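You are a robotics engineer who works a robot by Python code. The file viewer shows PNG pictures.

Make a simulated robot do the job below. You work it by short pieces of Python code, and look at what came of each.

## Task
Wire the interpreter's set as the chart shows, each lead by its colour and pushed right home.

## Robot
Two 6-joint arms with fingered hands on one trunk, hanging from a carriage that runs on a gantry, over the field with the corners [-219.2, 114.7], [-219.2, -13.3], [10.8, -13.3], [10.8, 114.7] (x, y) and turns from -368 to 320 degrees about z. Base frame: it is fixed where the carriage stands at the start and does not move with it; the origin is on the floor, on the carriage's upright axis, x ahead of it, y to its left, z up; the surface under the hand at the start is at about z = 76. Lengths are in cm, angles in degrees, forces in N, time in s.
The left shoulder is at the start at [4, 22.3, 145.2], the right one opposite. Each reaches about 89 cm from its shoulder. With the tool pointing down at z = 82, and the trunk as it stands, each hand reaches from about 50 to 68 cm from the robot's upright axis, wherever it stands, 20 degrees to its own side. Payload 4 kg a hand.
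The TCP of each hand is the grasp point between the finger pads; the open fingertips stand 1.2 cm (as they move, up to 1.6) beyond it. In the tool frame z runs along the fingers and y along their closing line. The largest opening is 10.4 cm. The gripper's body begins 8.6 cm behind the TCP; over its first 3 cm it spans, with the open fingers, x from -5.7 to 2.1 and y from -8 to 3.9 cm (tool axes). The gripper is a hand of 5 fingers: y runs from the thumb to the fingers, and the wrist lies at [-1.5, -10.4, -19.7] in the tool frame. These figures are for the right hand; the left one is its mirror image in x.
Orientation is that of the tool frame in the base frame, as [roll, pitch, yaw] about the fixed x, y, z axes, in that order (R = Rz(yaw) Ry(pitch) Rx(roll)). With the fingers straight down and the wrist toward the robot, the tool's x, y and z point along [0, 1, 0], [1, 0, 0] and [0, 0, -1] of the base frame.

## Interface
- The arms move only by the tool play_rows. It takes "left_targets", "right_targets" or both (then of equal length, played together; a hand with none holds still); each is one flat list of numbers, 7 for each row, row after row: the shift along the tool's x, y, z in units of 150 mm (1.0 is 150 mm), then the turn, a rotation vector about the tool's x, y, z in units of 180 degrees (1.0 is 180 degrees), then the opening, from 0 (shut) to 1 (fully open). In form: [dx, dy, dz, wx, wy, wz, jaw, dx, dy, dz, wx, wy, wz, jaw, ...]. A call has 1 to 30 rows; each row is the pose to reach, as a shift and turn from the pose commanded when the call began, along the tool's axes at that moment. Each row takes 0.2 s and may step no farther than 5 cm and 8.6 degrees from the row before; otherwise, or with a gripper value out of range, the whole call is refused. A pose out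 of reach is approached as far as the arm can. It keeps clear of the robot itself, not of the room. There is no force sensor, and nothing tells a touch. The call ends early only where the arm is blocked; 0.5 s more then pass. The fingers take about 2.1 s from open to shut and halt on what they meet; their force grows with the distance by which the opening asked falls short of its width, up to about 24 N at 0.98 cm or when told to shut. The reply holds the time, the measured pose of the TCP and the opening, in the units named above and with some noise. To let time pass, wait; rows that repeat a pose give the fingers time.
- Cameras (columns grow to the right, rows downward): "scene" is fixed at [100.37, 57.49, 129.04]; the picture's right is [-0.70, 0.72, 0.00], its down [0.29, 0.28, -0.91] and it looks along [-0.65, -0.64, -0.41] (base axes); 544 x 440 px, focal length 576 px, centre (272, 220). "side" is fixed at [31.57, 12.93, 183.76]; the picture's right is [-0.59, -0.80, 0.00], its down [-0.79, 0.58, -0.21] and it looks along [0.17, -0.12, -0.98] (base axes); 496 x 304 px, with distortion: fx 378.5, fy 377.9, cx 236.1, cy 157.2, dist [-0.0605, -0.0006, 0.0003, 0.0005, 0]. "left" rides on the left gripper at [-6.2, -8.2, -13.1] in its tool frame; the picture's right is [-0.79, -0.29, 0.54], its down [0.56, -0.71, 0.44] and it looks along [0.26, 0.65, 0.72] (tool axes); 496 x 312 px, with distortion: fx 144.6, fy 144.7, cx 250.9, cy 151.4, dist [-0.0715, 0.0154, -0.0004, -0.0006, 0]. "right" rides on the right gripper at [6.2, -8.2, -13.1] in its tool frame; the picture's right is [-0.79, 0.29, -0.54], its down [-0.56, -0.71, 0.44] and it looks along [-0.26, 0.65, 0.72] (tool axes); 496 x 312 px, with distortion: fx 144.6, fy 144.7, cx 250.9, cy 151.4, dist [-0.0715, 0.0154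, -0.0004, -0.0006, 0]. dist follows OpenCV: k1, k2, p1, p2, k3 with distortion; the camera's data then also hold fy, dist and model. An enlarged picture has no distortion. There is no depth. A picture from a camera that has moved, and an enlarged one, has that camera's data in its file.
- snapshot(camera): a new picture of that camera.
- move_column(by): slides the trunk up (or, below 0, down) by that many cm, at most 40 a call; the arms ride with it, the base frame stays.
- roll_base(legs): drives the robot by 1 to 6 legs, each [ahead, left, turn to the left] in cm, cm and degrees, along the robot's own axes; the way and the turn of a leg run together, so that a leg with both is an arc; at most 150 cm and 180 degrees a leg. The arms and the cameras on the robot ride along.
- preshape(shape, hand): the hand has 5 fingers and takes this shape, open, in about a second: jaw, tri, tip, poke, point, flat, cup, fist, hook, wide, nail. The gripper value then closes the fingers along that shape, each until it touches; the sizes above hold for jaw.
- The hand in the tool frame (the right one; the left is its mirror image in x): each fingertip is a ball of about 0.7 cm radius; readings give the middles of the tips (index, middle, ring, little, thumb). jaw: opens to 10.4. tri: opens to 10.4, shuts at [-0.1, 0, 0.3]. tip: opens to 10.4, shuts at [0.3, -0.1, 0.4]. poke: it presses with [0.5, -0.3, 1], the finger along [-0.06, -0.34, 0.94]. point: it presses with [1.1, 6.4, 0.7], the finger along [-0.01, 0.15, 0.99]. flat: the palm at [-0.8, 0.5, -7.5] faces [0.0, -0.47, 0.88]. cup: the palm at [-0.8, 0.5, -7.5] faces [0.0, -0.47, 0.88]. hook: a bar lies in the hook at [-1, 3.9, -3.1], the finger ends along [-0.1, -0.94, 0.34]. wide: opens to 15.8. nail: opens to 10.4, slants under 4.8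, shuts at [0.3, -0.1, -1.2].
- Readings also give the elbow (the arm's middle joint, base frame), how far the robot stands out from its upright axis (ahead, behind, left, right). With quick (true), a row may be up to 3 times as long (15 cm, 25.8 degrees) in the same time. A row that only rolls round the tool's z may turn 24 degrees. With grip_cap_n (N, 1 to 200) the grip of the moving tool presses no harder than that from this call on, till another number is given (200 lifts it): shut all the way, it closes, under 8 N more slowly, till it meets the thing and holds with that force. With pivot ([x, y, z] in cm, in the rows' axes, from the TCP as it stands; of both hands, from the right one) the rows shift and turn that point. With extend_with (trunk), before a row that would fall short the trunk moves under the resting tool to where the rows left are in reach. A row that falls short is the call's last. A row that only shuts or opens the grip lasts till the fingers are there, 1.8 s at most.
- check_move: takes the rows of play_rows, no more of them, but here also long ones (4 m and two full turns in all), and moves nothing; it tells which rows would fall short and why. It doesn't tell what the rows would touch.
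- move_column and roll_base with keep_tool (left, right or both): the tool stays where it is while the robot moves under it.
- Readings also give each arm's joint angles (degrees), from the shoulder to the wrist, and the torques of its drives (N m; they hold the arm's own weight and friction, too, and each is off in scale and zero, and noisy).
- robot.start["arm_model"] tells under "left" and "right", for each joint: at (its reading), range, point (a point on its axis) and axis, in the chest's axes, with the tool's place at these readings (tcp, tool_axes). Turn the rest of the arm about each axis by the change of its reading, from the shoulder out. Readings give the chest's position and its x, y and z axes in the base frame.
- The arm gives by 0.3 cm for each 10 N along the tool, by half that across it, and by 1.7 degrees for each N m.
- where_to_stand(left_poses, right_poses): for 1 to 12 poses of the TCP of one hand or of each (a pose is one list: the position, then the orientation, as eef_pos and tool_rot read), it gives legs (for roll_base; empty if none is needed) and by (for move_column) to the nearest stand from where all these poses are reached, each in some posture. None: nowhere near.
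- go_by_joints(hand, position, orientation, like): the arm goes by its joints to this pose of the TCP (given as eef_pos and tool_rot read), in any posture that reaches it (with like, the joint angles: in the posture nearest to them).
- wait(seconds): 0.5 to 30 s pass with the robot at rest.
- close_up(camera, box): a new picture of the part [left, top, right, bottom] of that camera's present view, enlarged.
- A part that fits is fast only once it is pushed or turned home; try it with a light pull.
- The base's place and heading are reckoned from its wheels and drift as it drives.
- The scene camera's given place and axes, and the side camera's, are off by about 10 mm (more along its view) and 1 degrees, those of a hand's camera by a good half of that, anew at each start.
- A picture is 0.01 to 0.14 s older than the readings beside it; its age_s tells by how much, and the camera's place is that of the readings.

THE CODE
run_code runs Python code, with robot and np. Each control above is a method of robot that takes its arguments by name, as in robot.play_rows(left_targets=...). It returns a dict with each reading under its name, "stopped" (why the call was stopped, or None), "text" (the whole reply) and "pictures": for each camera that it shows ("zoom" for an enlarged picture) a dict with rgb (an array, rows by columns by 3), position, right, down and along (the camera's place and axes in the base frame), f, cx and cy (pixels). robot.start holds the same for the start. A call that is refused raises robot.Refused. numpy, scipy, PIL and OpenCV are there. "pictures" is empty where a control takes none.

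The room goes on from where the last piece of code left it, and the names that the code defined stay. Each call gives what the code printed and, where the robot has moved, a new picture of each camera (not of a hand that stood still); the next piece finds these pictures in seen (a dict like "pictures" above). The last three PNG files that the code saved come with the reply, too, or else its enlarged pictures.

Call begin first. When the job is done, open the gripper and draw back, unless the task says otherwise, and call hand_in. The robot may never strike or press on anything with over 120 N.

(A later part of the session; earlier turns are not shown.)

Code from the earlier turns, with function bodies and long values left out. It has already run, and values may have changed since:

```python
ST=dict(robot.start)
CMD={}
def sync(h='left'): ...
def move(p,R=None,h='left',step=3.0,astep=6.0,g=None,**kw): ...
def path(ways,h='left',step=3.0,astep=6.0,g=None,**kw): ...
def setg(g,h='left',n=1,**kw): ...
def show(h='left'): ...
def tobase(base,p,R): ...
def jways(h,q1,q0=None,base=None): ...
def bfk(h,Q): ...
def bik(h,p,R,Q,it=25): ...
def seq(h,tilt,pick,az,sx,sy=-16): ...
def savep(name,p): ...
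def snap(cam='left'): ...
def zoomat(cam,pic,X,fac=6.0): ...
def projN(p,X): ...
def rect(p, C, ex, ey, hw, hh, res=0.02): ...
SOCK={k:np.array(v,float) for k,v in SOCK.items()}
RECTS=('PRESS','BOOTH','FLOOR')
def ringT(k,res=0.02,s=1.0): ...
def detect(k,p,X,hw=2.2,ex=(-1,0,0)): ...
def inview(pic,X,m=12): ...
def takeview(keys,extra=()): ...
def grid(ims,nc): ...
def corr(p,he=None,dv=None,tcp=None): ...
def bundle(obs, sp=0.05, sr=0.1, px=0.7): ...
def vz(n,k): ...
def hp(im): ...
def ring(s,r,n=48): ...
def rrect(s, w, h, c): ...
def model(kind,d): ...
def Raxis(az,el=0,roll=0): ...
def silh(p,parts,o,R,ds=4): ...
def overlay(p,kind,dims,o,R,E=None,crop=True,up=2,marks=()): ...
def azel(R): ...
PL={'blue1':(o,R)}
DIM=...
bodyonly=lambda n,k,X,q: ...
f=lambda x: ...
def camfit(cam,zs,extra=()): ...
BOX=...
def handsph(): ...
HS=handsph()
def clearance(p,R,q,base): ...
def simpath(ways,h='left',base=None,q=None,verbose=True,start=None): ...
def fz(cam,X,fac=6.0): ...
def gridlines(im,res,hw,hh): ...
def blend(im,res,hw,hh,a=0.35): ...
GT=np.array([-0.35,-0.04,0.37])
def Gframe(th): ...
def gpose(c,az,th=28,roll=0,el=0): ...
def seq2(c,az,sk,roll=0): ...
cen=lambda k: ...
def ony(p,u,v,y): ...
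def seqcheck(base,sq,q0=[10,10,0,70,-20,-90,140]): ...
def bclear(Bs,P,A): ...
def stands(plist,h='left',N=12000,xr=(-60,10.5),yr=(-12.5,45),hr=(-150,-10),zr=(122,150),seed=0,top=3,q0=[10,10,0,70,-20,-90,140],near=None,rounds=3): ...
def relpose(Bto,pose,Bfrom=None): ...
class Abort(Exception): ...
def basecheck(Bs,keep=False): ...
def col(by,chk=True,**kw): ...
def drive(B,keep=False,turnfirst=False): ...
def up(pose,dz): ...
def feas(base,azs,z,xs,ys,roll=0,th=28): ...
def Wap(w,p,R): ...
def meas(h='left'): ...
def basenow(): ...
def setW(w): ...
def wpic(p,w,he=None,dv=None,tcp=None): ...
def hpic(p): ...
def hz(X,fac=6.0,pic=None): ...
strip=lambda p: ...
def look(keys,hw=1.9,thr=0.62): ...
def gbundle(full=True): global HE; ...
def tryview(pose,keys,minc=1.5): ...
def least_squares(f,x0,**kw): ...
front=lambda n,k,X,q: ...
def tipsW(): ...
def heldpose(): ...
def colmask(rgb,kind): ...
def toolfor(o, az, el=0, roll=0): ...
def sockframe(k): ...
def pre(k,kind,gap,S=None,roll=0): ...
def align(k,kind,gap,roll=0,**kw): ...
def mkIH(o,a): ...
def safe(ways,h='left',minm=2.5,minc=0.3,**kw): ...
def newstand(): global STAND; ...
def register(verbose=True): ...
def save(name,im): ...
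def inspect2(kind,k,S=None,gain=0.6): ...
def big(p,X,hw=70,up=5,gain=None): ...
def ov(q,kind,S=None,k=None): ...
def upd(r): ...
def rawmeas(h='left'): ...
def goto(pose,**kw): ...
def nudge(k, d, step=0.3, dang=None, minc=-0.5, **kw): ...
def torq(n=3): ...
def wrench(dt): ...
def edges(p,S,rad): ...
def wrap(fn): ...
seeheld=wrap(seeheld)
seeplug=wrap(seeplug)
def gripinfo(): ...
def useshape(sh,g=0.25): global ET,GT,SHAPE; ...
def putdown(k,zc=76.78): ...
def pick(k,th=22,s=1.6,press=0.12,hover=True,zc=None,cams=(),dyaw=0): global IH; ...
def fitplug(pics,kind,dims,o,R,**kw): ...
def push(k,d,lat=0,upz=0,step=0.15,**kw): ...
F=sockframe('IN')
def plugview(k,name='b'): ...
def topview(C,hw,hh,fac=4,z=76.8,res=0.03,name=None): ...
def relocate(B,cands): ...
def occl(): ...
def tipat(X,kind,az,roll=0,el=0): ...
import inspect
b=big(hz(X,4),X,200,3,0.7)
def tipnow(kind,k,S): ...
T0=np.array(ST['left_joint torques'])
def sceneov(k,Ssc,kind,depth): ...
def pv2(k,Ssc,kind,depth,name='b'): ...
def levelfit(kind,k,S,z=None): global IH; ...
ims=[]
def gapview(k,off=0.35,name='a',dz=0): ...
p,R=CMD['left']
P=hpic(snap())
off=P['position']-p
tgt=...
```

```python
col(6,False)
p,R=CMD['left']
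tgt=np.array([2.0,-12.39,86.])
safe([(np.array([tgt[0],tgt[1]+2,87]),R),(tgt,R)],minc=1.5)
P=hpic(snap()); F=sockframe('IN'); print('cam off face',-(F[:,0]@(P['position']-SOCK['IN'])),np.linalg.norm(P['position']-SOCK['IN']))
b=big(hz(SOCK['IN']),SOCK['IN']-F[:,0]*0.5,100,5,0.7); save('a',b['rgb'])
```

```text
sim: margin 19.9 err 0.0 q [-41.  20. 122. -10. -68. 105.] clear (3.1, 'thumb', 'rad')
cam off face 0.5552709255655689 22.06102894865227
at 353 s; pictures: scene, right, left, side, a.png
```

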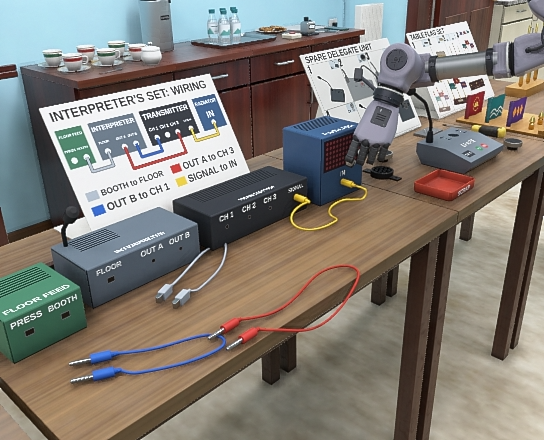

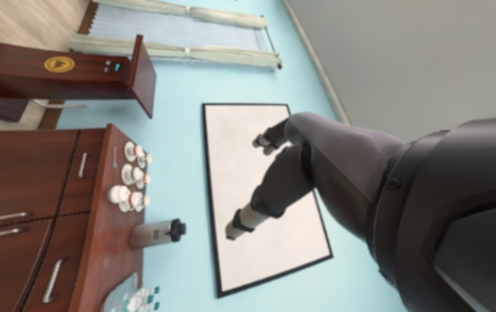

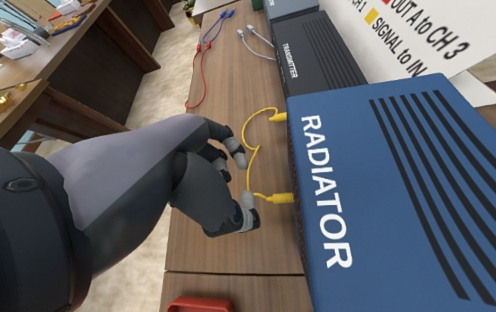

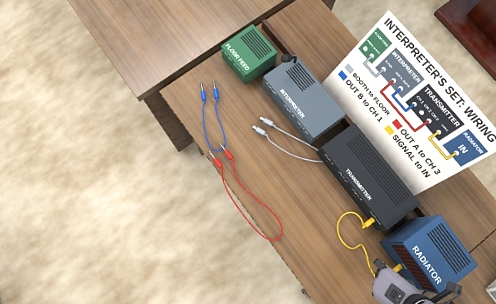

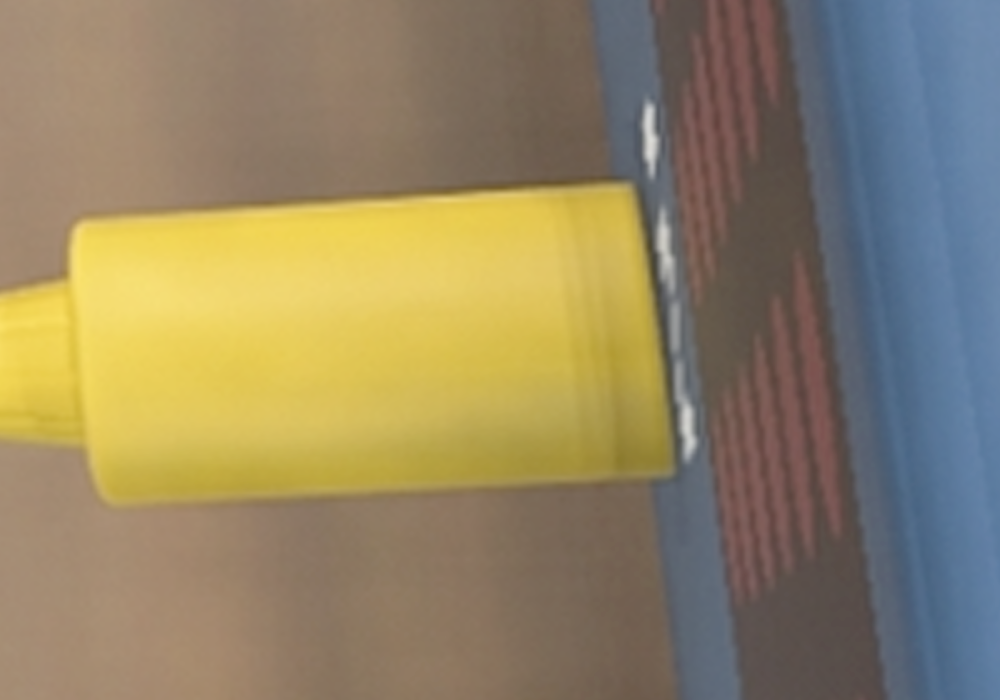

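```python
nudge('IN',[0.55,0,0],step=0.6,minc=1.5)
P=hpic(snap()); F=sockframe('IN'); print('cam off face',-(F[:,0]@(P['position']-SOCK['IN'])),np.linalg.norm(P['position']-SOCK['IN']))
b=big(hz(SOCK['IN']),SOCK['IN']-F[:,0]*0.5,100,5,0.7); save('a',b['rgb'])
```

```text
sim: margin 22.7 err 0.01 q [-40.  19. 121. -11. -69. 104.] clear (2.5, 'thumb', 'rad')
cam off face -0.2029492300043323 22.13922381710667
at 353 s; pictures: scene, left, side, a.png
```

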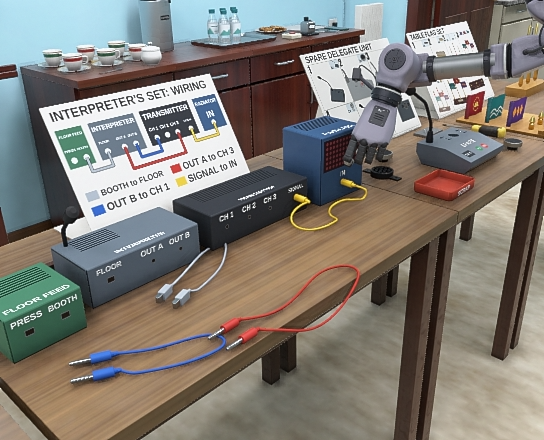

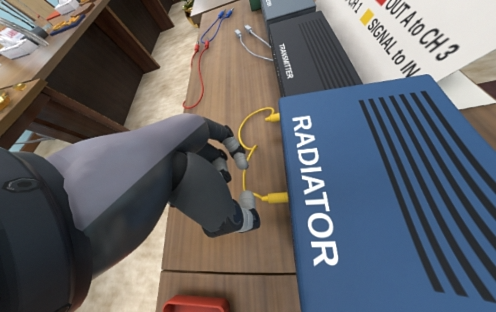

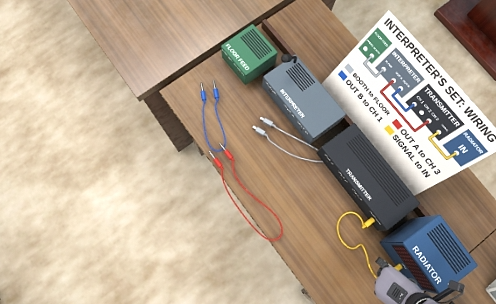

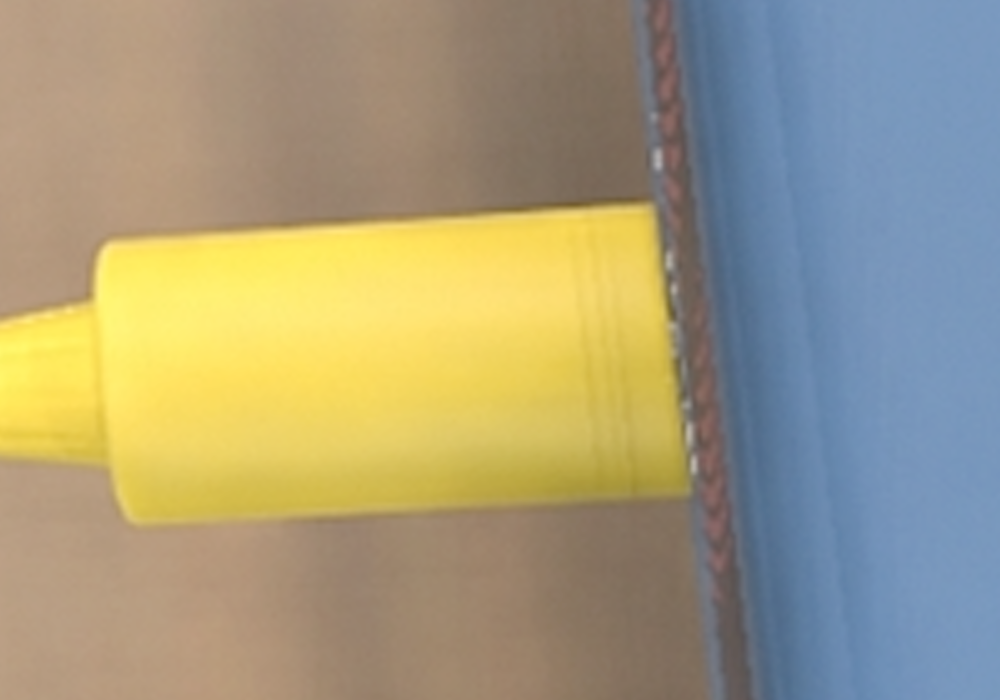

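```python
p,R=CMD['left']
safe([(p+[3,3,1],R),(p+[14,5,4],R)],minc=1.5)
ims=[]
for k in ('grey1','grey2'):
    ims.append(big(fz('scene',PL[k][0]),PL[k][0]-0.5*PL[k][1][:,0],110,3,0.9)['rgb'])
for k in ('FLOOR','BOOTH'):
    ims.append(big(fz('scene',SOCK[k]),SOCK[k],55,6,0.6)['rgb'])
save('a',grid(ims,2))
topview([55,-8],22,15,fac=2.5,res=0.035,name='b')
print(DIM['grey'],PL['grey1'],PL['grey2'],RECTS)
```

```text
sim: margin 6.0 err 2.25 q [-59.  73. 114.   9. -48. 147.] clear (4.0, 'thumb', 'rad')
Traceback (most recent call last):
  File "code127", line 2, in <module>
    safe([(p+[3,3,1],R),(p+[14,5,4],R)],minc=1.5)
    ~~~~^^^^^^^^^^^^^^^^^^^^^^^^^^^^^^^^^^^^^^^^^
  File "code51", line 4, in safe
    if me>0.3 or mm<minm or LAST['cl'][0]<minc: raise Abort('not moved')
                                                ^^^^^^^^^^^^^^^^^^^^^^^^
Abort: not moved
at 353 s; pictures: none, as the robot has not moved
```

```python
p,R=CMD['left']
safe([(p+[3,1.5,1],R),(p+[16,-1,3],R)],minc=1.5)
ims=[]
for k in ('grey1','grey2'):
    ims.append(big(fz('scene',PL[k][0]),PL[k][0]-0.5*PL[k][1][:,0],110,3,0.9)['rgb'])
for k in ('FLOOR','BOOTH'):
    ims.append(big(fz('scene',SOCK[k]),SOCK[k],55,6,0.6)['rgb'])
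save('a',grid(ims,2))
topview([55,-8],22,15,fac=2.5,res=0.035,name='b')
print(DIM['grey'],PL['grey1'],PL['grey2'],RECTS)
```

```text
sim: margin 22.3 err 0.0 q [-33.  51. 110.  16. -63. 115.] clear (2.9, 'thumb', 'rad')
('flat', [2.75, 1.25, 1.55, 1.32, 0.8, 1.2]) (array([ 55.39, -13.41,  76.96]), array([[ 0.92, -0.4 , -0.  ],
       [ 0.4 ,  0.92,  0.01],
       [-0.  , -0.01,  1.  ]])) (array([54.17, -9.67, 76.94]), array([[ 0.93, -0.37,  0.01],
       [ 0.37,  0.93, -0.  ],
       [-0.01,  0.01,  1.  ]])) ('PRESS', 'BOOTH', 'FLOOR')
at 355 s; pictures: scene, left, side, a.png, b.png
```

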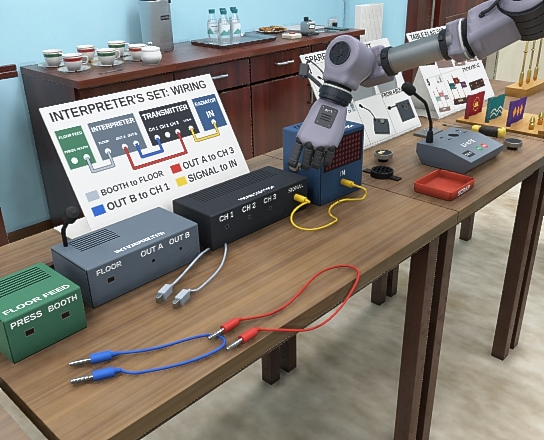

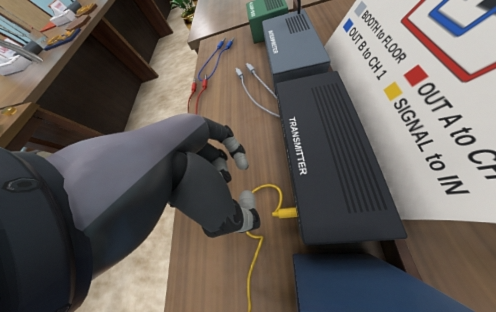

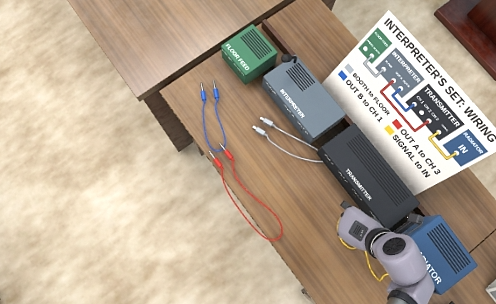

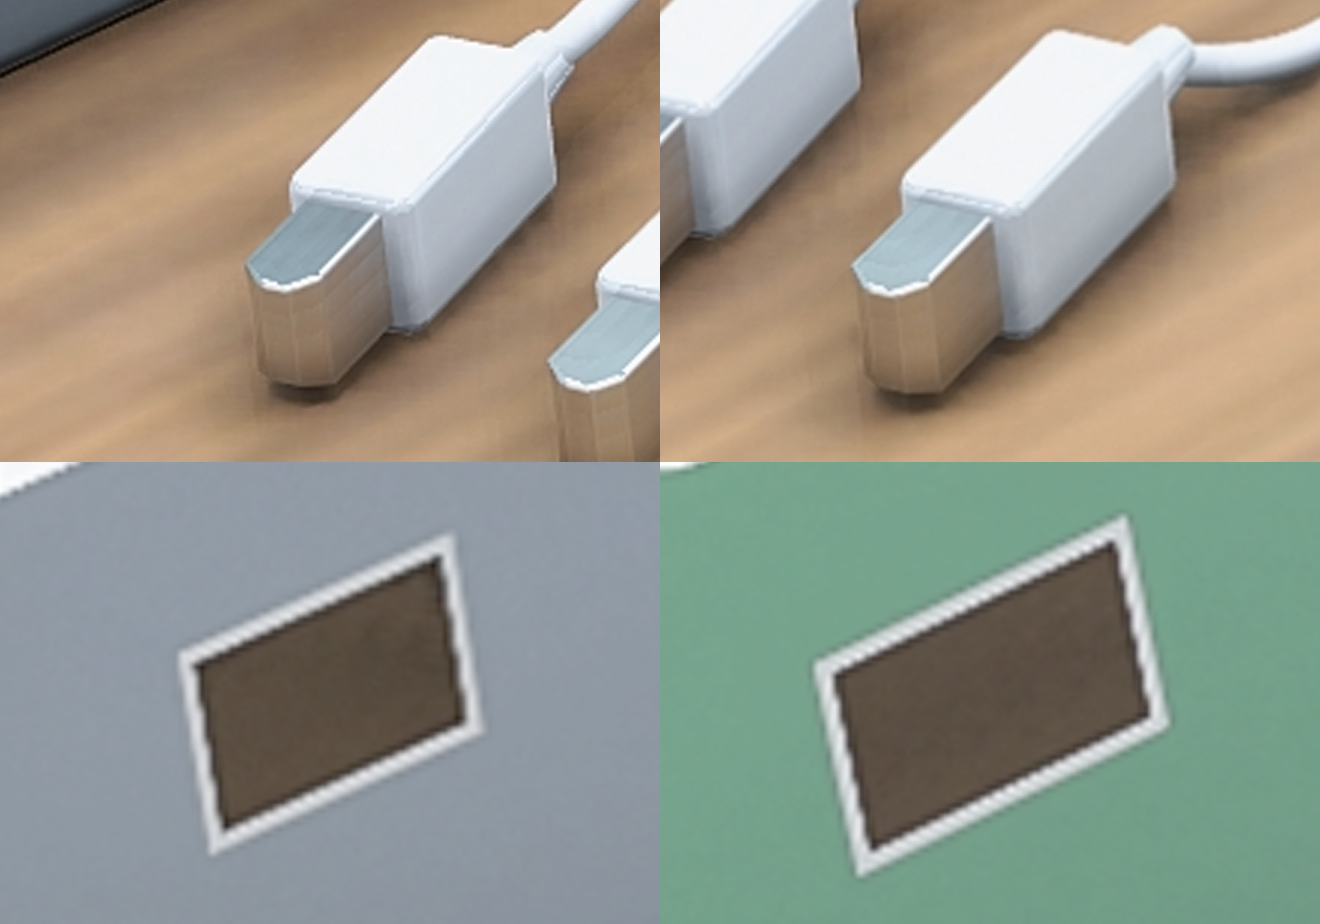

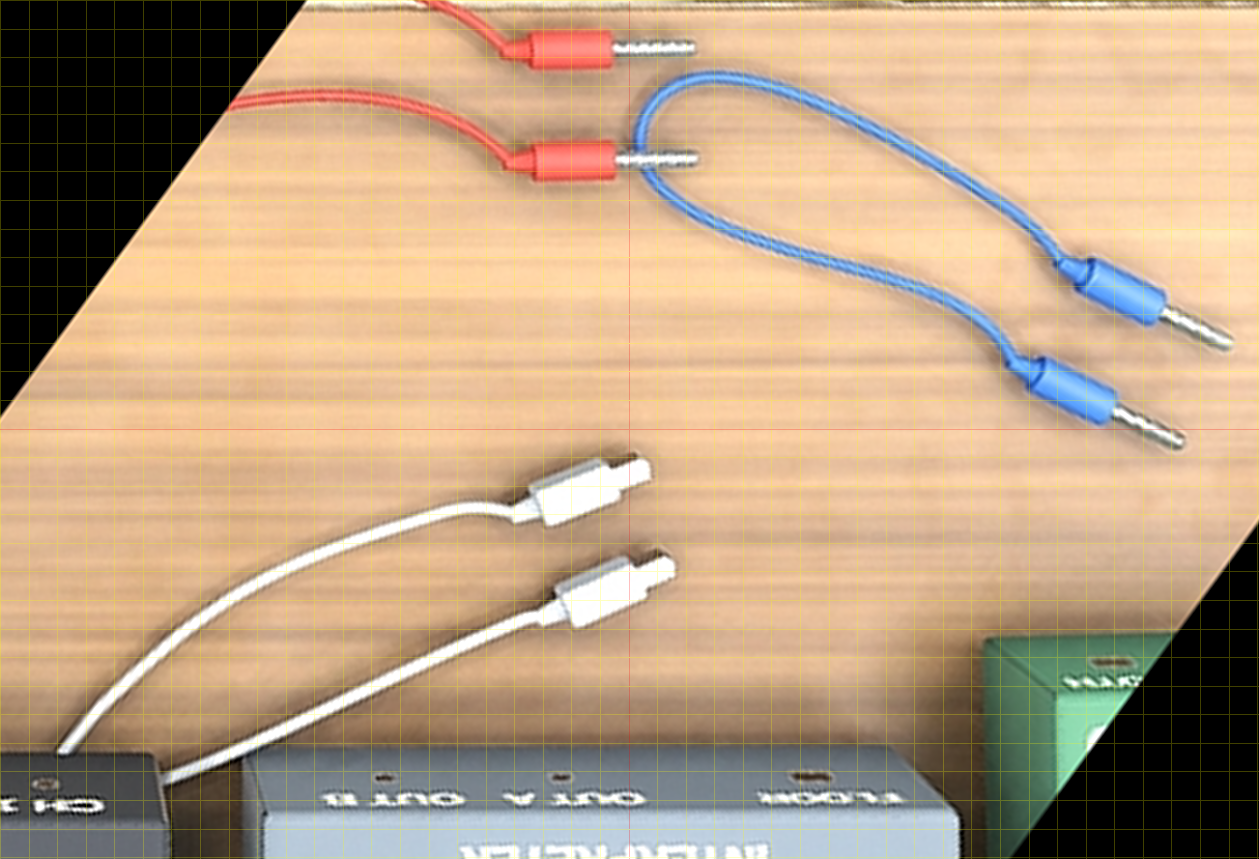

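```python
print(SHAPE,GT,BOX if len(str(BOX))<1500 else list(BOX)[:20])
A=[gpose(cen('grey2'),22,20),gpose(cen('grey1'),23.6,20),gpose([62,-7,77],10,20),gpose([62,-12,77],-10,20)]
Bf=[gpose([60.4,-10,80.2],-60,20,-5),gpose([60.4,-12,80.2],-90,20,0),gpose([60.4,-17.4,80.2],-90,20,0)]
Bb=[gpose([70.5,-8,80.2],-88,20,0),gpose([70.56,-13.6,80.2],-88.3,20,0)]
print('A'); stands(A)
print('A+F'); stands(A+Bf)
print('all'); stands(A+Bf+Bb)
print('late'); stands(A[2:]+Bf+Bb)
```

```text
nail [-0.37 -0.07 -1.27] {'green': ([68, -27, 70], [79.5, -15, 84]), 'interp': ([41.8, -32, 70], [64.6, -19.1, 84]), 'mic': ([59, -33, 84], [66, -24, 95]), 'trans': ([10.6, -32, 70], [39, -19.1, 84]), 'rad': ([-6.5, -29, 70], [8.3, -16.8, 92.8]), 'table': ([-120, -60, 60], [82, 6.5, 76.2]), 'chart': ([5, -60, 70], [60, -36, 106]), 'stuff': ([-60, -60, 70], [-8, 2, 83]), 'mic2': ([-46, -30, 70], [-23, -14, 99]), 'signs': ([-100, -60, 70], [-25, -30, 107]), 'flags': ([-130, -30, 70], [-58, -5, 100])}
A
[-12. -12. -35. 124.] score 0 mg 0 cl 0.1 [[37, 0, 46, -27, -109, 165], [44, 3, 32, -35, -85, 140]]
[-14. -10. -41. 122.] score 0 mg 0 cl 0.0 [[39, 5, 46, -23, -112, 165], [45, 8, 32, -32, -87, 140]]
[-15. -10. -42. 122.] score 0 mg 1 cl 0.0 [[38, 7, 47, -22, -112, 165], [45, 10, 32, -30, -87, 139]]
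A+F
[-14. -12. -38. 122.] score 0 mg 2 cl 0.0 [[39, 4, 46, -25, -111, 164], [23, 14, 78, -2, -67, 57]]
[-15. -12. -40. 122.] score 0 mg 2 cl 0.0 [[38, 7, 47, -22, -111, 163], [22, 18, 78, 2, -66, 59]]
[-13. -12. -37. 125.] score 0 mg 0 cl 0.3 [[37, 3, 45, -25, -108, 166], [21, 13, 77, -3, -63, 58]]
all
[-14. -12. -38. 122.] score 0 mg 2 cl 0.0 [[39, 4, 46, -25, -111, 164], [41, 20, 47, 4, -53, 50]]
[-15. -12. -40. 122.] score 0 mg 2 cl 0.0 [[38, 7, 47, -22, -111, 163], [40, 23, 46, 7, -52, 50]]
[-13. -12. -37. 125.] score 0 mg 0 cl 0.3 [[37, 3, 45, -25, -108, 166], [38, 19, 48, 3, -50, 52]]
late
[ -6.  -6. -52. 136.] score 4 mg 4 cl 0.9 [[35, 14, 22, -17, -84, 168], [15, 24, 56, -1, -42, 75]]
[ -3.  -9. -45. 137.] score 4 mg 4 cl 0.9 [[34, 8, 24, -23, -83, 168], [17, 18, 56, -5, -41, 70]]
[  4. -11. -42. 140.] score 4 mg 4 cl 0.9 [[20, 3, 42, -26, -87, 168], [7, 13, 65, -11, -40, 73]]
at 355 s; pictures: none, as the robot has not moved
```

```python
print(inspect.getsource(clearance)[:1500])
for th in (20,10,0):
    A=[gpose(cen('grey2'),22-180,th),gpose(cen('grey1'),23.6-180,th),gpose([62,-7,77],-180,th),gpose([62,-12,77],-190,th)]
    print('rev',th); stands(A,q0=[10,10,0,70,-20,-60,0],yr=(-12.5,45),top=2)
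for th,ro in ((20,-10),(10,0),(10,-10),(20,10)):
    A=[gpose(cen('grey2'),22,th,ro),gpose(cen('grey1'),23.6,th,ro),gpose([62,-7,77],10,th,ro)]
    print('norm',th,ro); stands(A,top=1)
```

```text
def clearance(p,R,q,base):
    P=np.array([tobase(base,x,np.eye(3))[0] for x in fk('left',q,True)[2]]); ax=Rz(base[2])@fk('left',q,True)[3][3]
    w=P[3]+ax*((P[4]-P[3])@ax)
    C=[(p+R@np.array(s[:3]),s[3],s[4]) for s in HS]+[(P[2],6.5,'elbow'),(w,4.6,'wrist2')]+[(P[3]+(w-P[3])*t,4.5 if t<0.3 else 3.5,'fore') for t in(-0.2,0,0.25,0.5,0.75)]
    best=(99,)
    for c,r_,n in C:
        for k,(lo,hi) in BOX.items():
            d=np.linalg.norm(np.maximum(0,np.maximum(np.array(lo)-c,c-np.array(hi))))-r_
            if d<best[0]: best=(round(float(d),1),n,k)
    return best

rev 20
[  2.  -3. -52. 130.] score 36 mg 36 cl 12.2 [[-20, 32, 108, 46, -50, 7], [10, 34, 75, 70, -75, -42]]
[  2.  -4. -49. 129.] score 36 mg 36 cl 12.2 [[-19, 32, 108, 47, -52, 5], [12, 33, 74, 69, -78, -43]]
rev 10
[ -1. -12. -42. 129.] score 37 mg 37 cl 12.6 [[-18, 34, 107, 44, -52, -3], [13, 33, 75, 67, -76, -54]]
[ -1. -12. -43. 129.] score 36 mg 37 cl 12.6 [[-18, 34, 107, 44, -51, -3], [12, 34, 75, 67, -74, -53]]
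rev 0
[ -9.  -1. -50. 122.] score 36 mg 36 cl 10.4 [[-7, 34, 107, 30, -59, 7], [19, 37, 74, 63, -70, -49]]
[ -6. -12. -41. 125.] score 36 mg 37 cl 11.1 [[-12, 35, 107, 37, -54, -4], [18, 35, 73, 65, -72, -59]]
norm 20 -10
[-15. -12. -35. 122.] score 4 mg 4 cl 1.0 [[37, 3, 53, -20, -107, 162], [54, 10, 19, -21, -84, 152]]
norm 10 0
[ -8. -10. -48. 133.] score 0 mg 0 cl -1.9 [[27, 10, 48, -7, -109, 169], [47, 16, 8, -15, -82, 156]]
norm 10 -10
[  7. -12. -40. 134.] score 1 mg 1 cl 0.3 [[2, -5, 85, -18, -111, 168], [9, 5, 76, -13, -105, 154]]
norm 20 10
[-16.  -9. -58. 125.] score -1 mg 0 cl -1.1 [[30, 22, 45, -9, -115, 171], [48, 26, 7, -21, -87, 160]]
at 355 s; pictures: none, as the robot has not moved
```

```python
A=[gpose(cen('grey2'),-158,15),gpose(cen('grey1'),-156.4,15),gpose([61.5,-10.5,77],-158,15),gpose([61.5,-10.5,77],-205,15)]
N=[gpose([61.5,-10.5,82],-150,20),gpose([61.5,-10.5,82],-90,20),gpose([61.5,-10.5,77],-30,20),gpose([61.5,-10.5,82],-30,20)]
print('A'); stands(A,q0=[10,10,0,70,-20,-60,0],top=2)
print('N+F+B'); stands(N[2:]+Bf+Bb,top=3)
print('all'); B=stands(A+N+Bf+Bb,q0=[10,10,0,70,-20,-60,0],top=3)
print(basenow(), CMD['left'][0])
```

```text
A
[  3.  17. -71. 126.] score 35 mg 35 cl 13.1 [[-16, 29, 109, 23, -54, 33], [7, 42, 78, 75, -70, -39]]
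[  3.  12. -69. 128.] score 35 mg 35 cl 13.0 [[-20, 29, 109, 24, -49, 30], [4, 42, 78, 76, -69, -43]]
N+F+B
[  3.  -6. -65. 149.] score 12 mg 12 cl 2.9 [[4, 12, 41, -27, -62, 160], [-2, 24, 44, -23, -22, 113]]
[  4.   7. -69. 144.] score 12 mg 12 cl 2.9 [[15, 8, 38, -28, -72, 160], [5, 20, 51, -20, -37, 108]]
[ -4.  14. -85. 142.] score 12 mg 12 cl 2.9 [[18, 23, 27, -11, -68, 160], [5, 34, 38, -5, -32, 112]]
all
[ 10. -12. -64. 147.] score 12 mg 12 cl 2.9 [[-37, 24, 85, 57, -14, -16], [-22, 23, 68, -26, -30, 120]]
[ 10.  -0. -70. 144.] score 12 mg 12 cl 2.9 [[-32, 18, 89, 26, -20, 14], [-16, 21, 73, -22, -43, 115]]
[  4.   9. -78. 141.] score 12 mg 12 cl 2.9 [[-28, 26, 88, 21, -23, 33], [-9, 29, 69, -11, -48, 115]]
(np.float64(-43.88289616084789), np.float64(-10.219917102713907), np.float64(-61.73721536640781), np.float64(139.00226486031696)) [ 17.97 -13.94  89.  ]
at 355 s; pictures: none, as the robot has not moved
```

```python
A=[gpose(cen('grey2'),-158,15),gpose(cen('grey1'),-156.4,15),gpose([61.5,-10.5,77],-158,15),gpose([61.5,-10.5,77],-222,15)]
N=[gpose([61.5,-10.5,82],-150,20),gpose([61.5,-10.5,82],-90,20),gpose([61.5,-10.5,77],-45,20),gpose([61.5,-10.5,82],-45,20)]
B=stands(A+N+Bf+Bb,q0=[10,10,0,70,-20,-60,0],top=4,xr=(-30,5))
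B=stands(A+N+Bf+Bb,q0=[10,10,0,70,-20,-60,0],top=4,xr=(-30,-4))
```

```text
[  5.  17. -88. 137.] score 17 mg 17 cl 4.3 [[-32, 31, 92, 8, -24, 58], [-14, 36, 75, -4, -56, 123]]
[  5.  17. -88. 137.] score 17 mg 17 cl 4.3 [[-33, 31, 92, 8, -25, 58], [-14, 36, 75, -4, -56, 123]]
[  5.  18. -89. 137.] score 17 mg 17 cl 4.2 [[-31, 31, 92, 9, -26, 58], [-13, 36, 74, -4, -57, 123]]
[  5.  19. -89. 138.] score 17 mg 17 cl 4.3 [[-30, 30, 90, 9, -25, 57], [-11, 35, 71, -4, -56, 123]]
[ -4.  11. -76. 129.] score 12 mg 15 cl 3.1 [[-33, 50, 101, 31, -28, 47], [-4, 42, 77, 7, -59, 104]]
[ -4.   8. -74. 130.] score 12 mg 18 cl 3.1 [[-34, 49, 100, 33, -26, 42], [-6, 41, 77, 6, -56, 104]]
[ -4.   7. -73. 130.] score 12 mg 18 cl 3.0 [[-34, 49, 100, 33, -26, 41], [-6, 41, 78, 6, -56, 104]]
[ -4.  13. -77. 128.] score 12 mg 14 cl 3.0 [[-30, 49, 101, 32, -31, 46], [-1, 41, 76, 6, -61, 103]]
at 355 s; pictures: none, as the robot has not moved
```

```python
p,R=CMD['left']
safe([(p+[2,1,4],R)],minc=1.5)
drive([4,16,-86,137])
newstand(); show()
```

```text
sim: margin 12.2 err 0.82 q [-54.  82. 113.  21. -49. 146.] clear (7.8, 'thumb', 'rad')
Traceback (most recent call last):
  File "code133", line 2, in <module>
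    safe([(p+[2,1,4],R)],minc=1.5)
    ~~~~^^^^^^^^^^^^^^^^^^^^^^^^^^
  File "code51", line 4, in safe
    if me>0.3 or mm<minm or LAST['cl'][0]<minc: raise Abort('not moved')
                                                ^^^^^^^^^^^^^^^^^^^^^^^^
Abort: not moved
at 355 s; pictures: none, as the robot has not moved
```

```python
col(6,False)
drive([4,16,-86,145])
newstand(); show()
```

```text
basecheck (8.9, 'thumb', 'rad') 999
base [  4.29  16.13 -86.03 145.16]
left pos [ 58.92 -12.83  94.96] rpy [-165.5, 14.9, 88.0] dcmd [0. 0. 0.] gap 2.66 q [-33.0, 51.1, 0.0, 109.5, 15.8, -62.8, 114.7] chest [  4.29  16.13 -86.03 145.16]
at 361 s; pictures: scene, right, left, side
```

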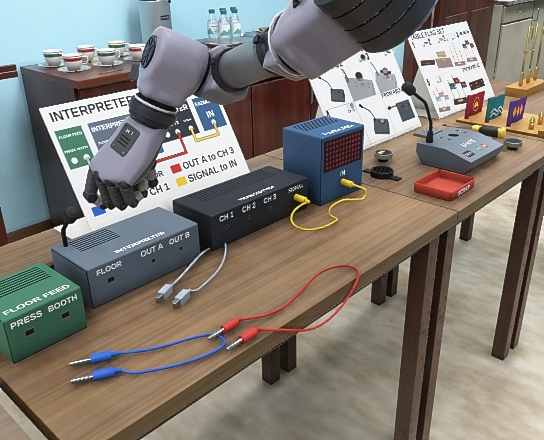

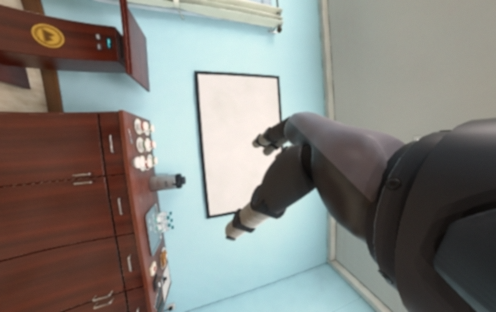

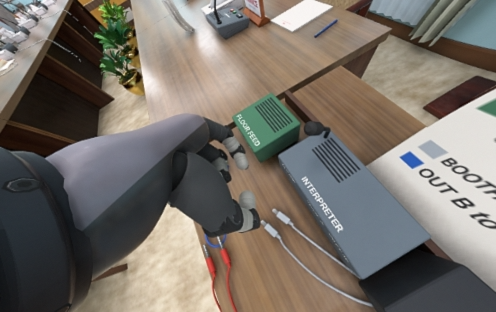

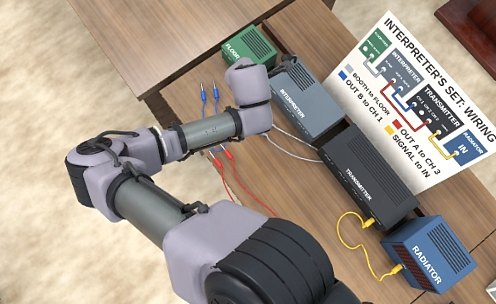

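```python
safe([gpose([58,-6,93],-100,20)],minc=2)
col(-8)
useshape('tip',0.25)
DET=[]
for c,az in (([56,-7,84],-90),([66,-5,83],-90),([62,-9,82],-70),([52,-9,83],-95)):
    safe([gpose(c,az,20)],minc=1.5); look(['PRESS','BOOTH','FLOOR','OUTA','OUTB'])
register(); sync('left'); show()
save('a',grid(DET,7))
```

```text
sim: margin 25.9 err 0.01 q [-40.  36. 108. -13. -62. 128.] clear (12.3, 'hand', 'mic')
basecheck (np.float64(4.8), 'tcp', 'low') 999
sim: margin 28.0 err 0.0 q [-35.  29. 111. -14. -73. 129.] clear (8.9, 'hand', 'table')
PRESS 0.33 BOOTH 0.54 FLOOR 0.85 OUTA 0.9 OUTB 0.9 
sim: margin 24.6 err 0.0 q [-41.  47. 100.  -2. -59. 141.] clear (8.1, 'hand', 'table')
PRESS 0.76 BOOTH 0.84 FLOOR 0.84 
sim: margin 29.8 err 0.0 q [-22.  30.  97.  -9. -82. 139.] clear (7.1, 'hand', 'table')
FLOOR 0.86 
sim: margin 30.0 err 0.0 q [-32.  20. 110. -21. -71. 120.] clear (7.3, 'hand', 'table')
PRESS 0.19 BOOTH 0.29 FLOOR 0.74 OUTA 0.88 OUTB 0.91 
W [ 0.02 -0.    0.02  0.05] rms px 2.7889650518299534 n 10
left pos [51.59 -8.27 83.37] rpy [-175.5, 19.4, 99.8] dcmd [0. 0. 0.] gap 2.77 q [-31.6, 19.8, 0.0, 110.0, -21.2, -71.1, 119.5] chest [  4.01  16.01 -86.15 137.18]
at 372 s; pictures: scene, right, left, side, a.png
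```

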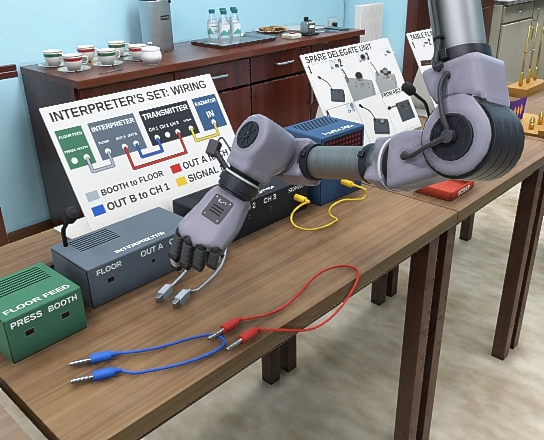

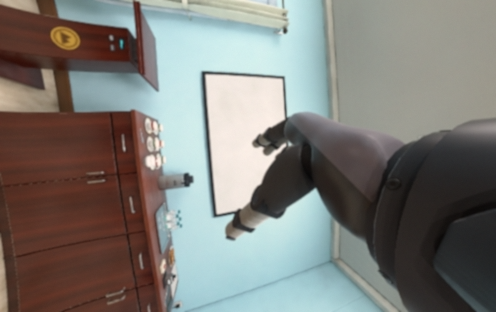

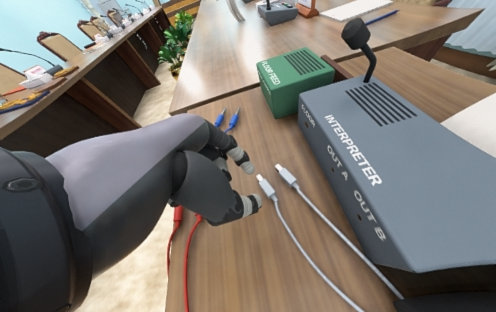

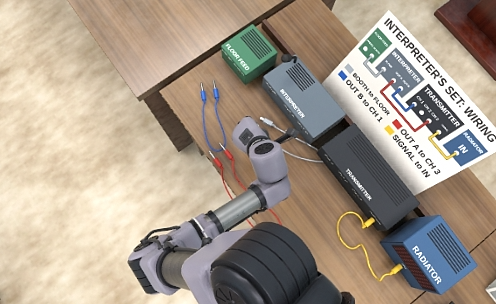

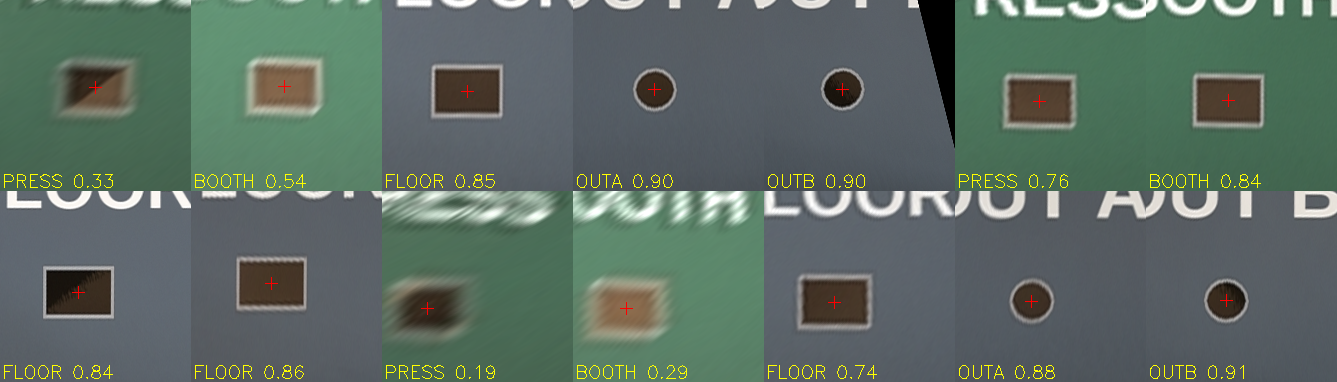

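```python
c=cen('grey1')
safe([gpose([c[0],c[1]+2,84],-130,15)],minc=1.5)
goto(gpose([c[0]+1.5,c[1]+0.7,80.5],-156.4,15),minc=1.0)
old={k:(PL[k][0].copy(),PL[k][1].copy()) for k in ('grey1','grey2')}
ims=[]
for k in ('grey1','grey2'): ims+=seeplug(k,['scene'],offs=3.,sp=(.4,.4,.05),sr=(1,1,5))
save('a',grid(ims,2))
```

```text
sim: margin 30.8 err 0.0 q [-35.  36. 109.  -5. -52.  95.] clear (6.3, 'hand', 'interp')
sim: margin 30.8 err 0.01 q [-32.  41.  98.  16. -31.  61.] clear (2.4, 'hand', 'interp')
sim: margin 33.9 err 0.0 q [-32.  41.  98.  16. -31.  61.] clear (2.4, 'hand', 'interp')
fit score 127 [76, 69] | grey1 [ 55.   -13.24  76.96] (23.9, -0.1) moved [-0.39  0.17  0.01]
fit score 132 [88, 72] | grey2 [54.11 -9.79 76.96] (21.1, -0.5) moved [-0.06 -0.13  0.02]
at 375 s; pictures: scene, left, side, a.png
```

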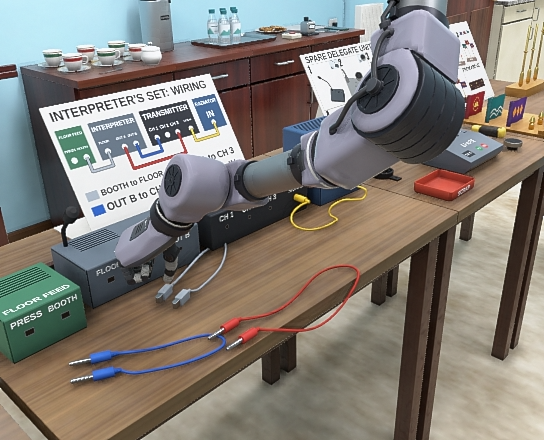

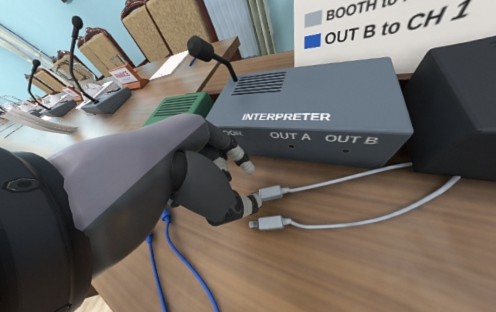

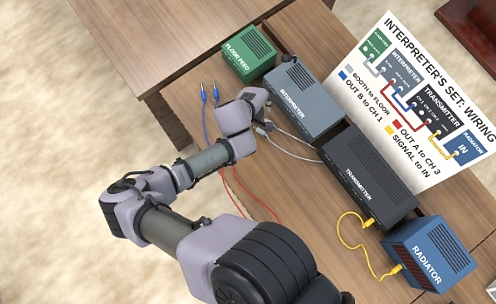

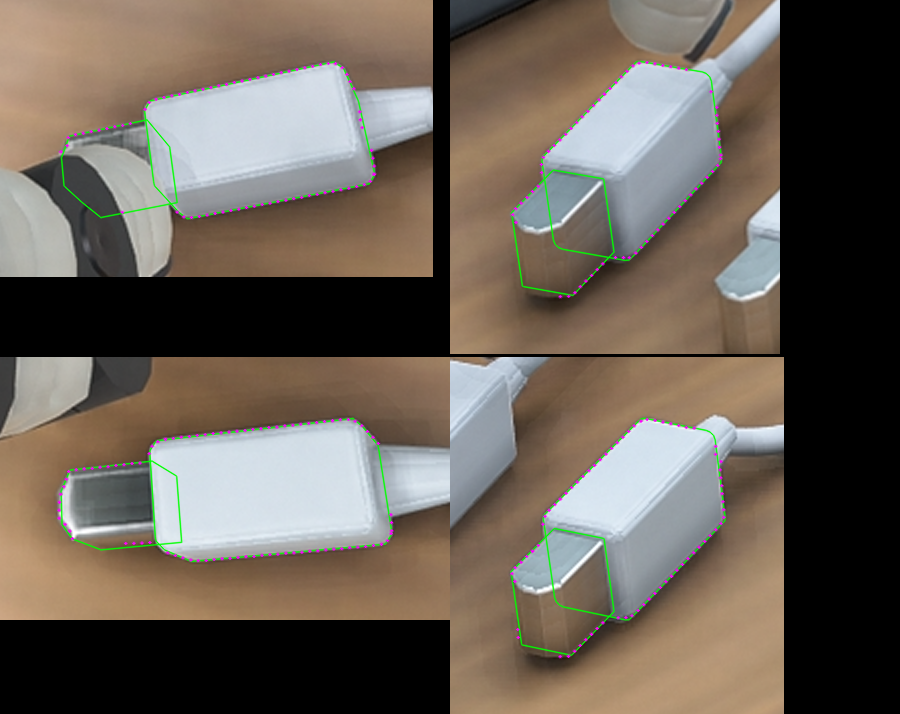

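```python
print(HS)
for k in ('grey1','grey2'):
    c=PL[k][0]-1.3*PL[k][1][:,0]; c[2]=77.05; az=azel(PL[k][1])[0]-180
    for th,ro in ((15,0),(15,8),(15,-8),(25,0),(5,0)):
        print(k,th,ro,end=' '); simpath([gpose(c+[0,0,2],az,th,ro),gpose(c,az,th,ro)])
        p,R=gpose(c,az,th,ro); d=[(round((p+R@np.array(s[:3]))[1]+19.1-s[3],1),round((p+R@np.array(s[:3]))[2],1),s[4]) for s in HS]; print('   ',sorted(d)[:3])
```

```text
[(-1.2, 2.8, -4.5, 1.4, 'hand'), (-1.2, 2.8, -8, 1.4, 'hand'), (-1.2, 0, -7, 1.4, 'hand'), (-1.2, 0, -11, 1.4, 'hand'), (-1.2, -3.5, -10, 1.4, 'hand'), (-1.2, -6, -11.5, 1.4, 'hand'), (1.5, 2.8, -4.5, 1.4, 'hand'), (1.5, 2.8, -8, 1.4, 'hand'), (1.5, 0, -7, 1.4, 'hand'), (1.5, 0, -11, 1.4, 'hand'), (1.5, -3.5, -10, 1.4, 'hand'), (1.5, -6, -11.5, 1.4, 'hand'), (4.5, 2.8, -4.5, 1.4, 'hand'), (4.5, 2.8, -8, 1.4, 'hand'), (4.5, 0, -7, 1.4, 'hand'), (4.5, 0, -11, 1.4, 'hand'), (4.5, -3.5, -10, 1.4, 'hand'), (4.5, -6, -11.5, 1.4, 'hand'), (-0.3, -3.8, -4, 1.2, 'thumb'), (-0.3, -4.3, -7, 1.8, 'thumb'), (1.5, -6.2, -14.1, 3.9, 'wrist'), (1.5, -10.4, -19.7, 4.6, 'wrist'), (-6.4, -8.7, -13.7, 2.3, 'cam'), (-4, -9, -15, 1.5, 'cam')]
grey1 15 0 sim: margin 36.4 err 0.0 q [-27.  33.  92.  14. -31.  54.] clear (1.7, 'hand', 'interp')
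    [(np.float64(1.7), np.float64(81.8), 'hand'), (np.float64(2.1), np.float64(85.2), 'hand'), (np.float64(3.4), np.float64(81.1), 'hand')]
grey1 15 8 sim: margin 33.9 err 0.01 q [-29.  31.  88.  -1. -18.  66.] clear (2.3, 'hand', 'interp')
    [(np.float64(2.4), np.float64(82.2), 'hand'), (np.float64(3.2), np.float64(85.5), 'hand'), (np.float64(3.9), np.float64(81.4), 'hand')]
grey1 15 -8 sim: margin 36.9 err 0.0 q [-24.  35.  93.  24. -42.  48.] clear (1.2, 'hand', 'interp')
    [(np.float64(1.1), np.float64(84.7), 'hand'), (np.float64(1.2), np.float64(81.4), 'hand'), (np.float64(2.8), np.float64(84.1), 'hand')]
grey1 25 0 sim: margin 34.4 err 0.01 q [-28.  38.  90.  35. -24.  45.] clear (1.6, 'hand', 'table')
    [(np.float64(2.1), np.float64(81.5), 'hand'), (np.float64(2.7), np.float64(84.7), 'hand'), (np.float64(3.6), np.float64(80.4), 'hand')]
grey1 5 0 sim: margin 36.3 err 0.0 q [-25.  29.  93.  -0. -38.  56.] clear (1.4, 'hand', 'interp')
    [(np.float64(1.4), np.float64(81.9), 'hand'), (np.float64(1.6), np.float64(85.4), 'hand'), (np.float64(3.1), np.float64(81.7), 'hand')]
grey2 15 0 sim: margin 29.4 err 0.0 q [-34.  35.  95.  13. -26.  55.] clear (2.8, 'hand', 'table')
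    [(np.float64(5.1), np.float64(81.8), 'hand'), (np.float64(5.5), np.float64(85.2), 'hand'), (np.float64(6.7), np.float64(81.1), 'hand')]
grey2 15 8 sim: margin 27.6 err 0.01 q [-36.  32.  90.  -7. -13.  71.] clear (2.9, 'hand', 'table')
    [(np.float64(5.8), np.float64(82.2), 'hand'), (np.float64(6.6), np.float64(85.5), 'hand'), (np.float64(7.2), np.float64(81.4), 'hand')]
grey2 15 -8 sim: margin 32.6 err 0.0 q [-31.  37.  97.  24. -38.  49.] clear (2.5, 'hand', 'table')
    [(np.float64(4.5), np.float64(81.4), 'hand'), (np.float64(4.5), np.float64(84.7), 'hand'), (np.float64(6.1), np.float64(84.1), 'hand')]
grey2 25 0 sim: margin 28.4 err 0.02 q [-34.  40.  93.  36. -20.  44.] clear (1.6, 'hand', 'table')
    [(np.float64(5.4), np.float64(81.5), 'hand'), (np.float64(6.0), np.float64(84.7), 'hand'), (np.float64(6.9), np.float64(80.4), 'hand')]
grey2 5 0 sim: margin 31.5 err 0.0 q [-32.  30.  96.  -2. -34.  58.] clear (3.5, 'hand', 'interp')
    [(np.float64(4.8), np.float64(81.9), 'hand'), (np.float64(5.0), np.float64(85.4), 'hand'), (np.float64(6.4), np.float64(81.7), 'hand')]
at 375 s; pictures: none, as the robot has not moved
```

```python
k='grey1'; c=PL[k][0]-1.3*PL[k][1][:,0]; c[2]=77.1; az=azel(PL[k][1])[0]-180
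setg(0.21,n=2)
goto(gpose(c+[0,0,2.2],az,15),minc=1.0); print(tipsW(),c)
safe([gpose(c,az,15)],step=0.6,minc=1.0); snap(); print(tipsW(), meas()[0]-CMD['left'][0])
a=hz(c,4)['rgb']
setg(0.0,n=3,grip_cap_n=8); snap(); print(ST['left_finger_gap'],tipsW())
setg(0.0,n=2,grip_cap_n=18); snap(); print(ST['left_finger_gap'],tipsW())
p,R=meas(); IH=(R.T@(PL[k][0]-p),R.T@PL[k][1])
ims=seeheld('grey',['scene'],offs=3.,sr=(3,3,5)); gripinfo()
save('a',grid([a]+ims,2))
```

```text
sim: margin 36.1 err 0.0 q [-30.  37.  97.  14. -33.  58.] clear (1.7, 'hand', 'interp')
sim: margin 36.1 err 0.0 q [-30.  37.  97.  14. -33.  58.] clear (1.7, 'hand', 'interp')
[[ 54.71 -15.32  79.25]
 [ 53.   -12.1   79.42]] [ 53.81 -13.77  77.1 ]
sim: margin 38.8 err 0.0 q [-27.  33.  92.  14. -31.  54.] clear (1.7, 'hand', 'interp')
[[ 54.63 -15.35  77.01]
 [ 52.93 -12.13  77.18]] [-0.01  0.02 -0.04]
0.57 [[ 54.35 -14.81  77.06]
 [ 53.52 -12.62  77.14]]
0.57 [[ 54.24 -14.73  77.1 ]
 [ 53.78 -12.59  77.08]]
fit score 50 [39, 36] | held [ 55.   -13.31  77.19] (16.4, 2.2) change [-0.03 -0.06  0.22] in tool [ 0.82  0.36 -0.06] [ 0.88  0.37 -0.29] sd [0.03 0.03 0.07 0.74 0.7  0.47] offs [ 0.04 -0.08]
gap 0.57 tip dist 2.19 s -1.13 -0.97 radial 1.14 1.04 tips above axis 0.06 lean -17.1
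at 382 s; pictures: scene, left, side, a.png
```

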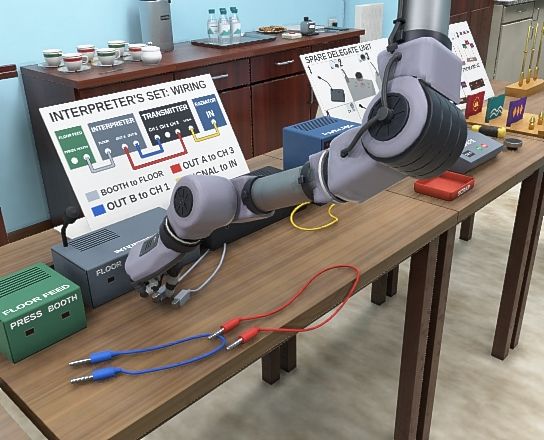

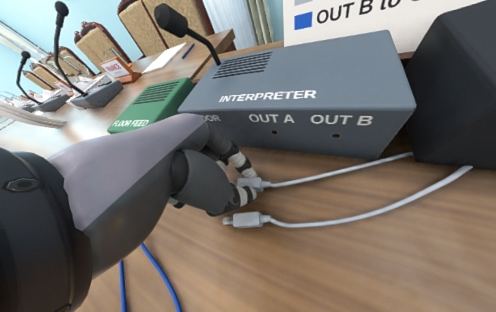

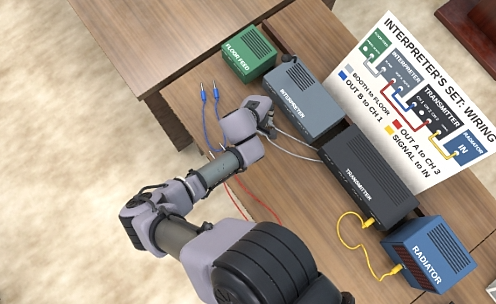

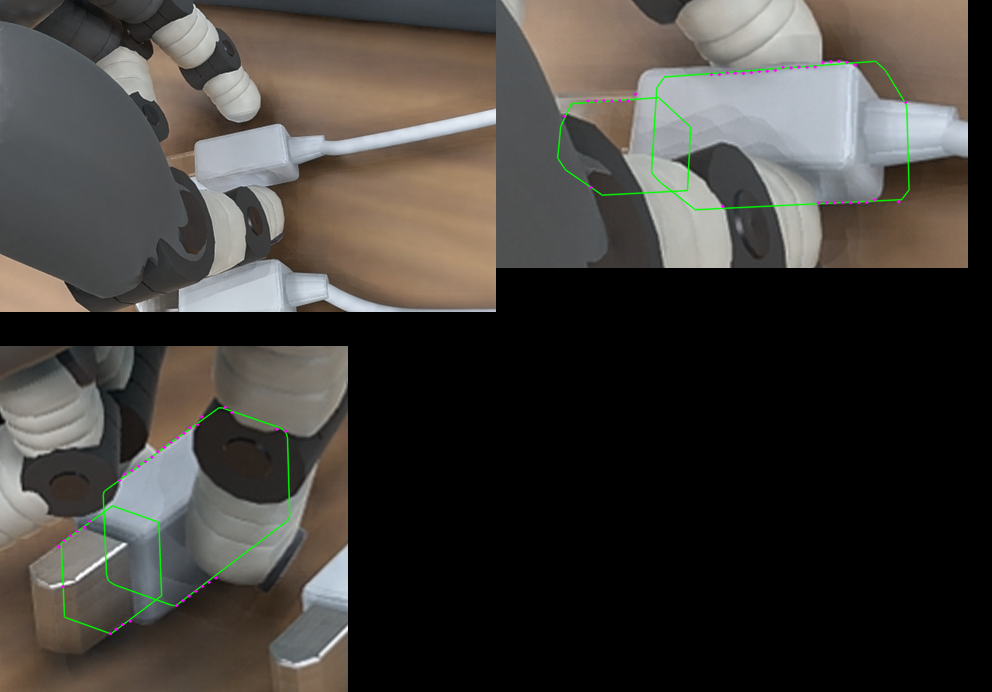

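```python
def dragstep(v,step=0.4):
    p,R=CMD['left']; safe([(p+np.array(v,float),R)],step=step,minc=0.8); snap(); p1,_=meas()
    print('lag',p1-CMD['left'][0],'F',wrench(np.array(ST['left_joint torques'])-T0)[0],'gap',ST['left_finger_gap'])
T0=np.array(ST['left_joint torques'])
corner=lambda:fz('side',[42,-17,77],4)['rgb']
ims=[corner()]
dragstep([0,0,0.4]); T0=np.array(ST['left_joint torques'])
for i in range(3):
    dragstep([1.35,0.6,0]); ims.append(corner())
save('a',grid(ims,2))
o,R=heldpose(); save('b',hz(o,3)['rgb'])
```

```text
sim: margin 38.3 err 0.01 q [-28.  34.  93.  14. -31.  55.] clear (1.7, 'hand', 'interp')
lag [-0.07  0.   -0.16] F [-0.92 -0.59  1.29] gap 0.56
sim: margin 37.5 err 0.0 q [-29.  36.  92.  16. -29.  55.] clear (2.3, 'hand', 'interp')
lag [-0.58 -0.36 -0.03] F [8.35 7.06 5.18] gap 0.53
sim: margin 36.7 err 0.0 q [-29.  38.  91.  18. -27.  55.] clear (2.9, 'hand', 'interp')
lag [-0.07 -0.15 -0.13] F [4.92 3.94 3.63] gap 0.53
sim: margin 36.3 err 0.0 q [-30.  40.  90.  21. -26.  54.] clear (3.2, 'hand', 'table')
lag [ 0.09 -0.08 -0.07] F [0.88 1.91 1.24] gap 0.0
at 388 s; pictures: scene, left, side, a.png, b.png
```

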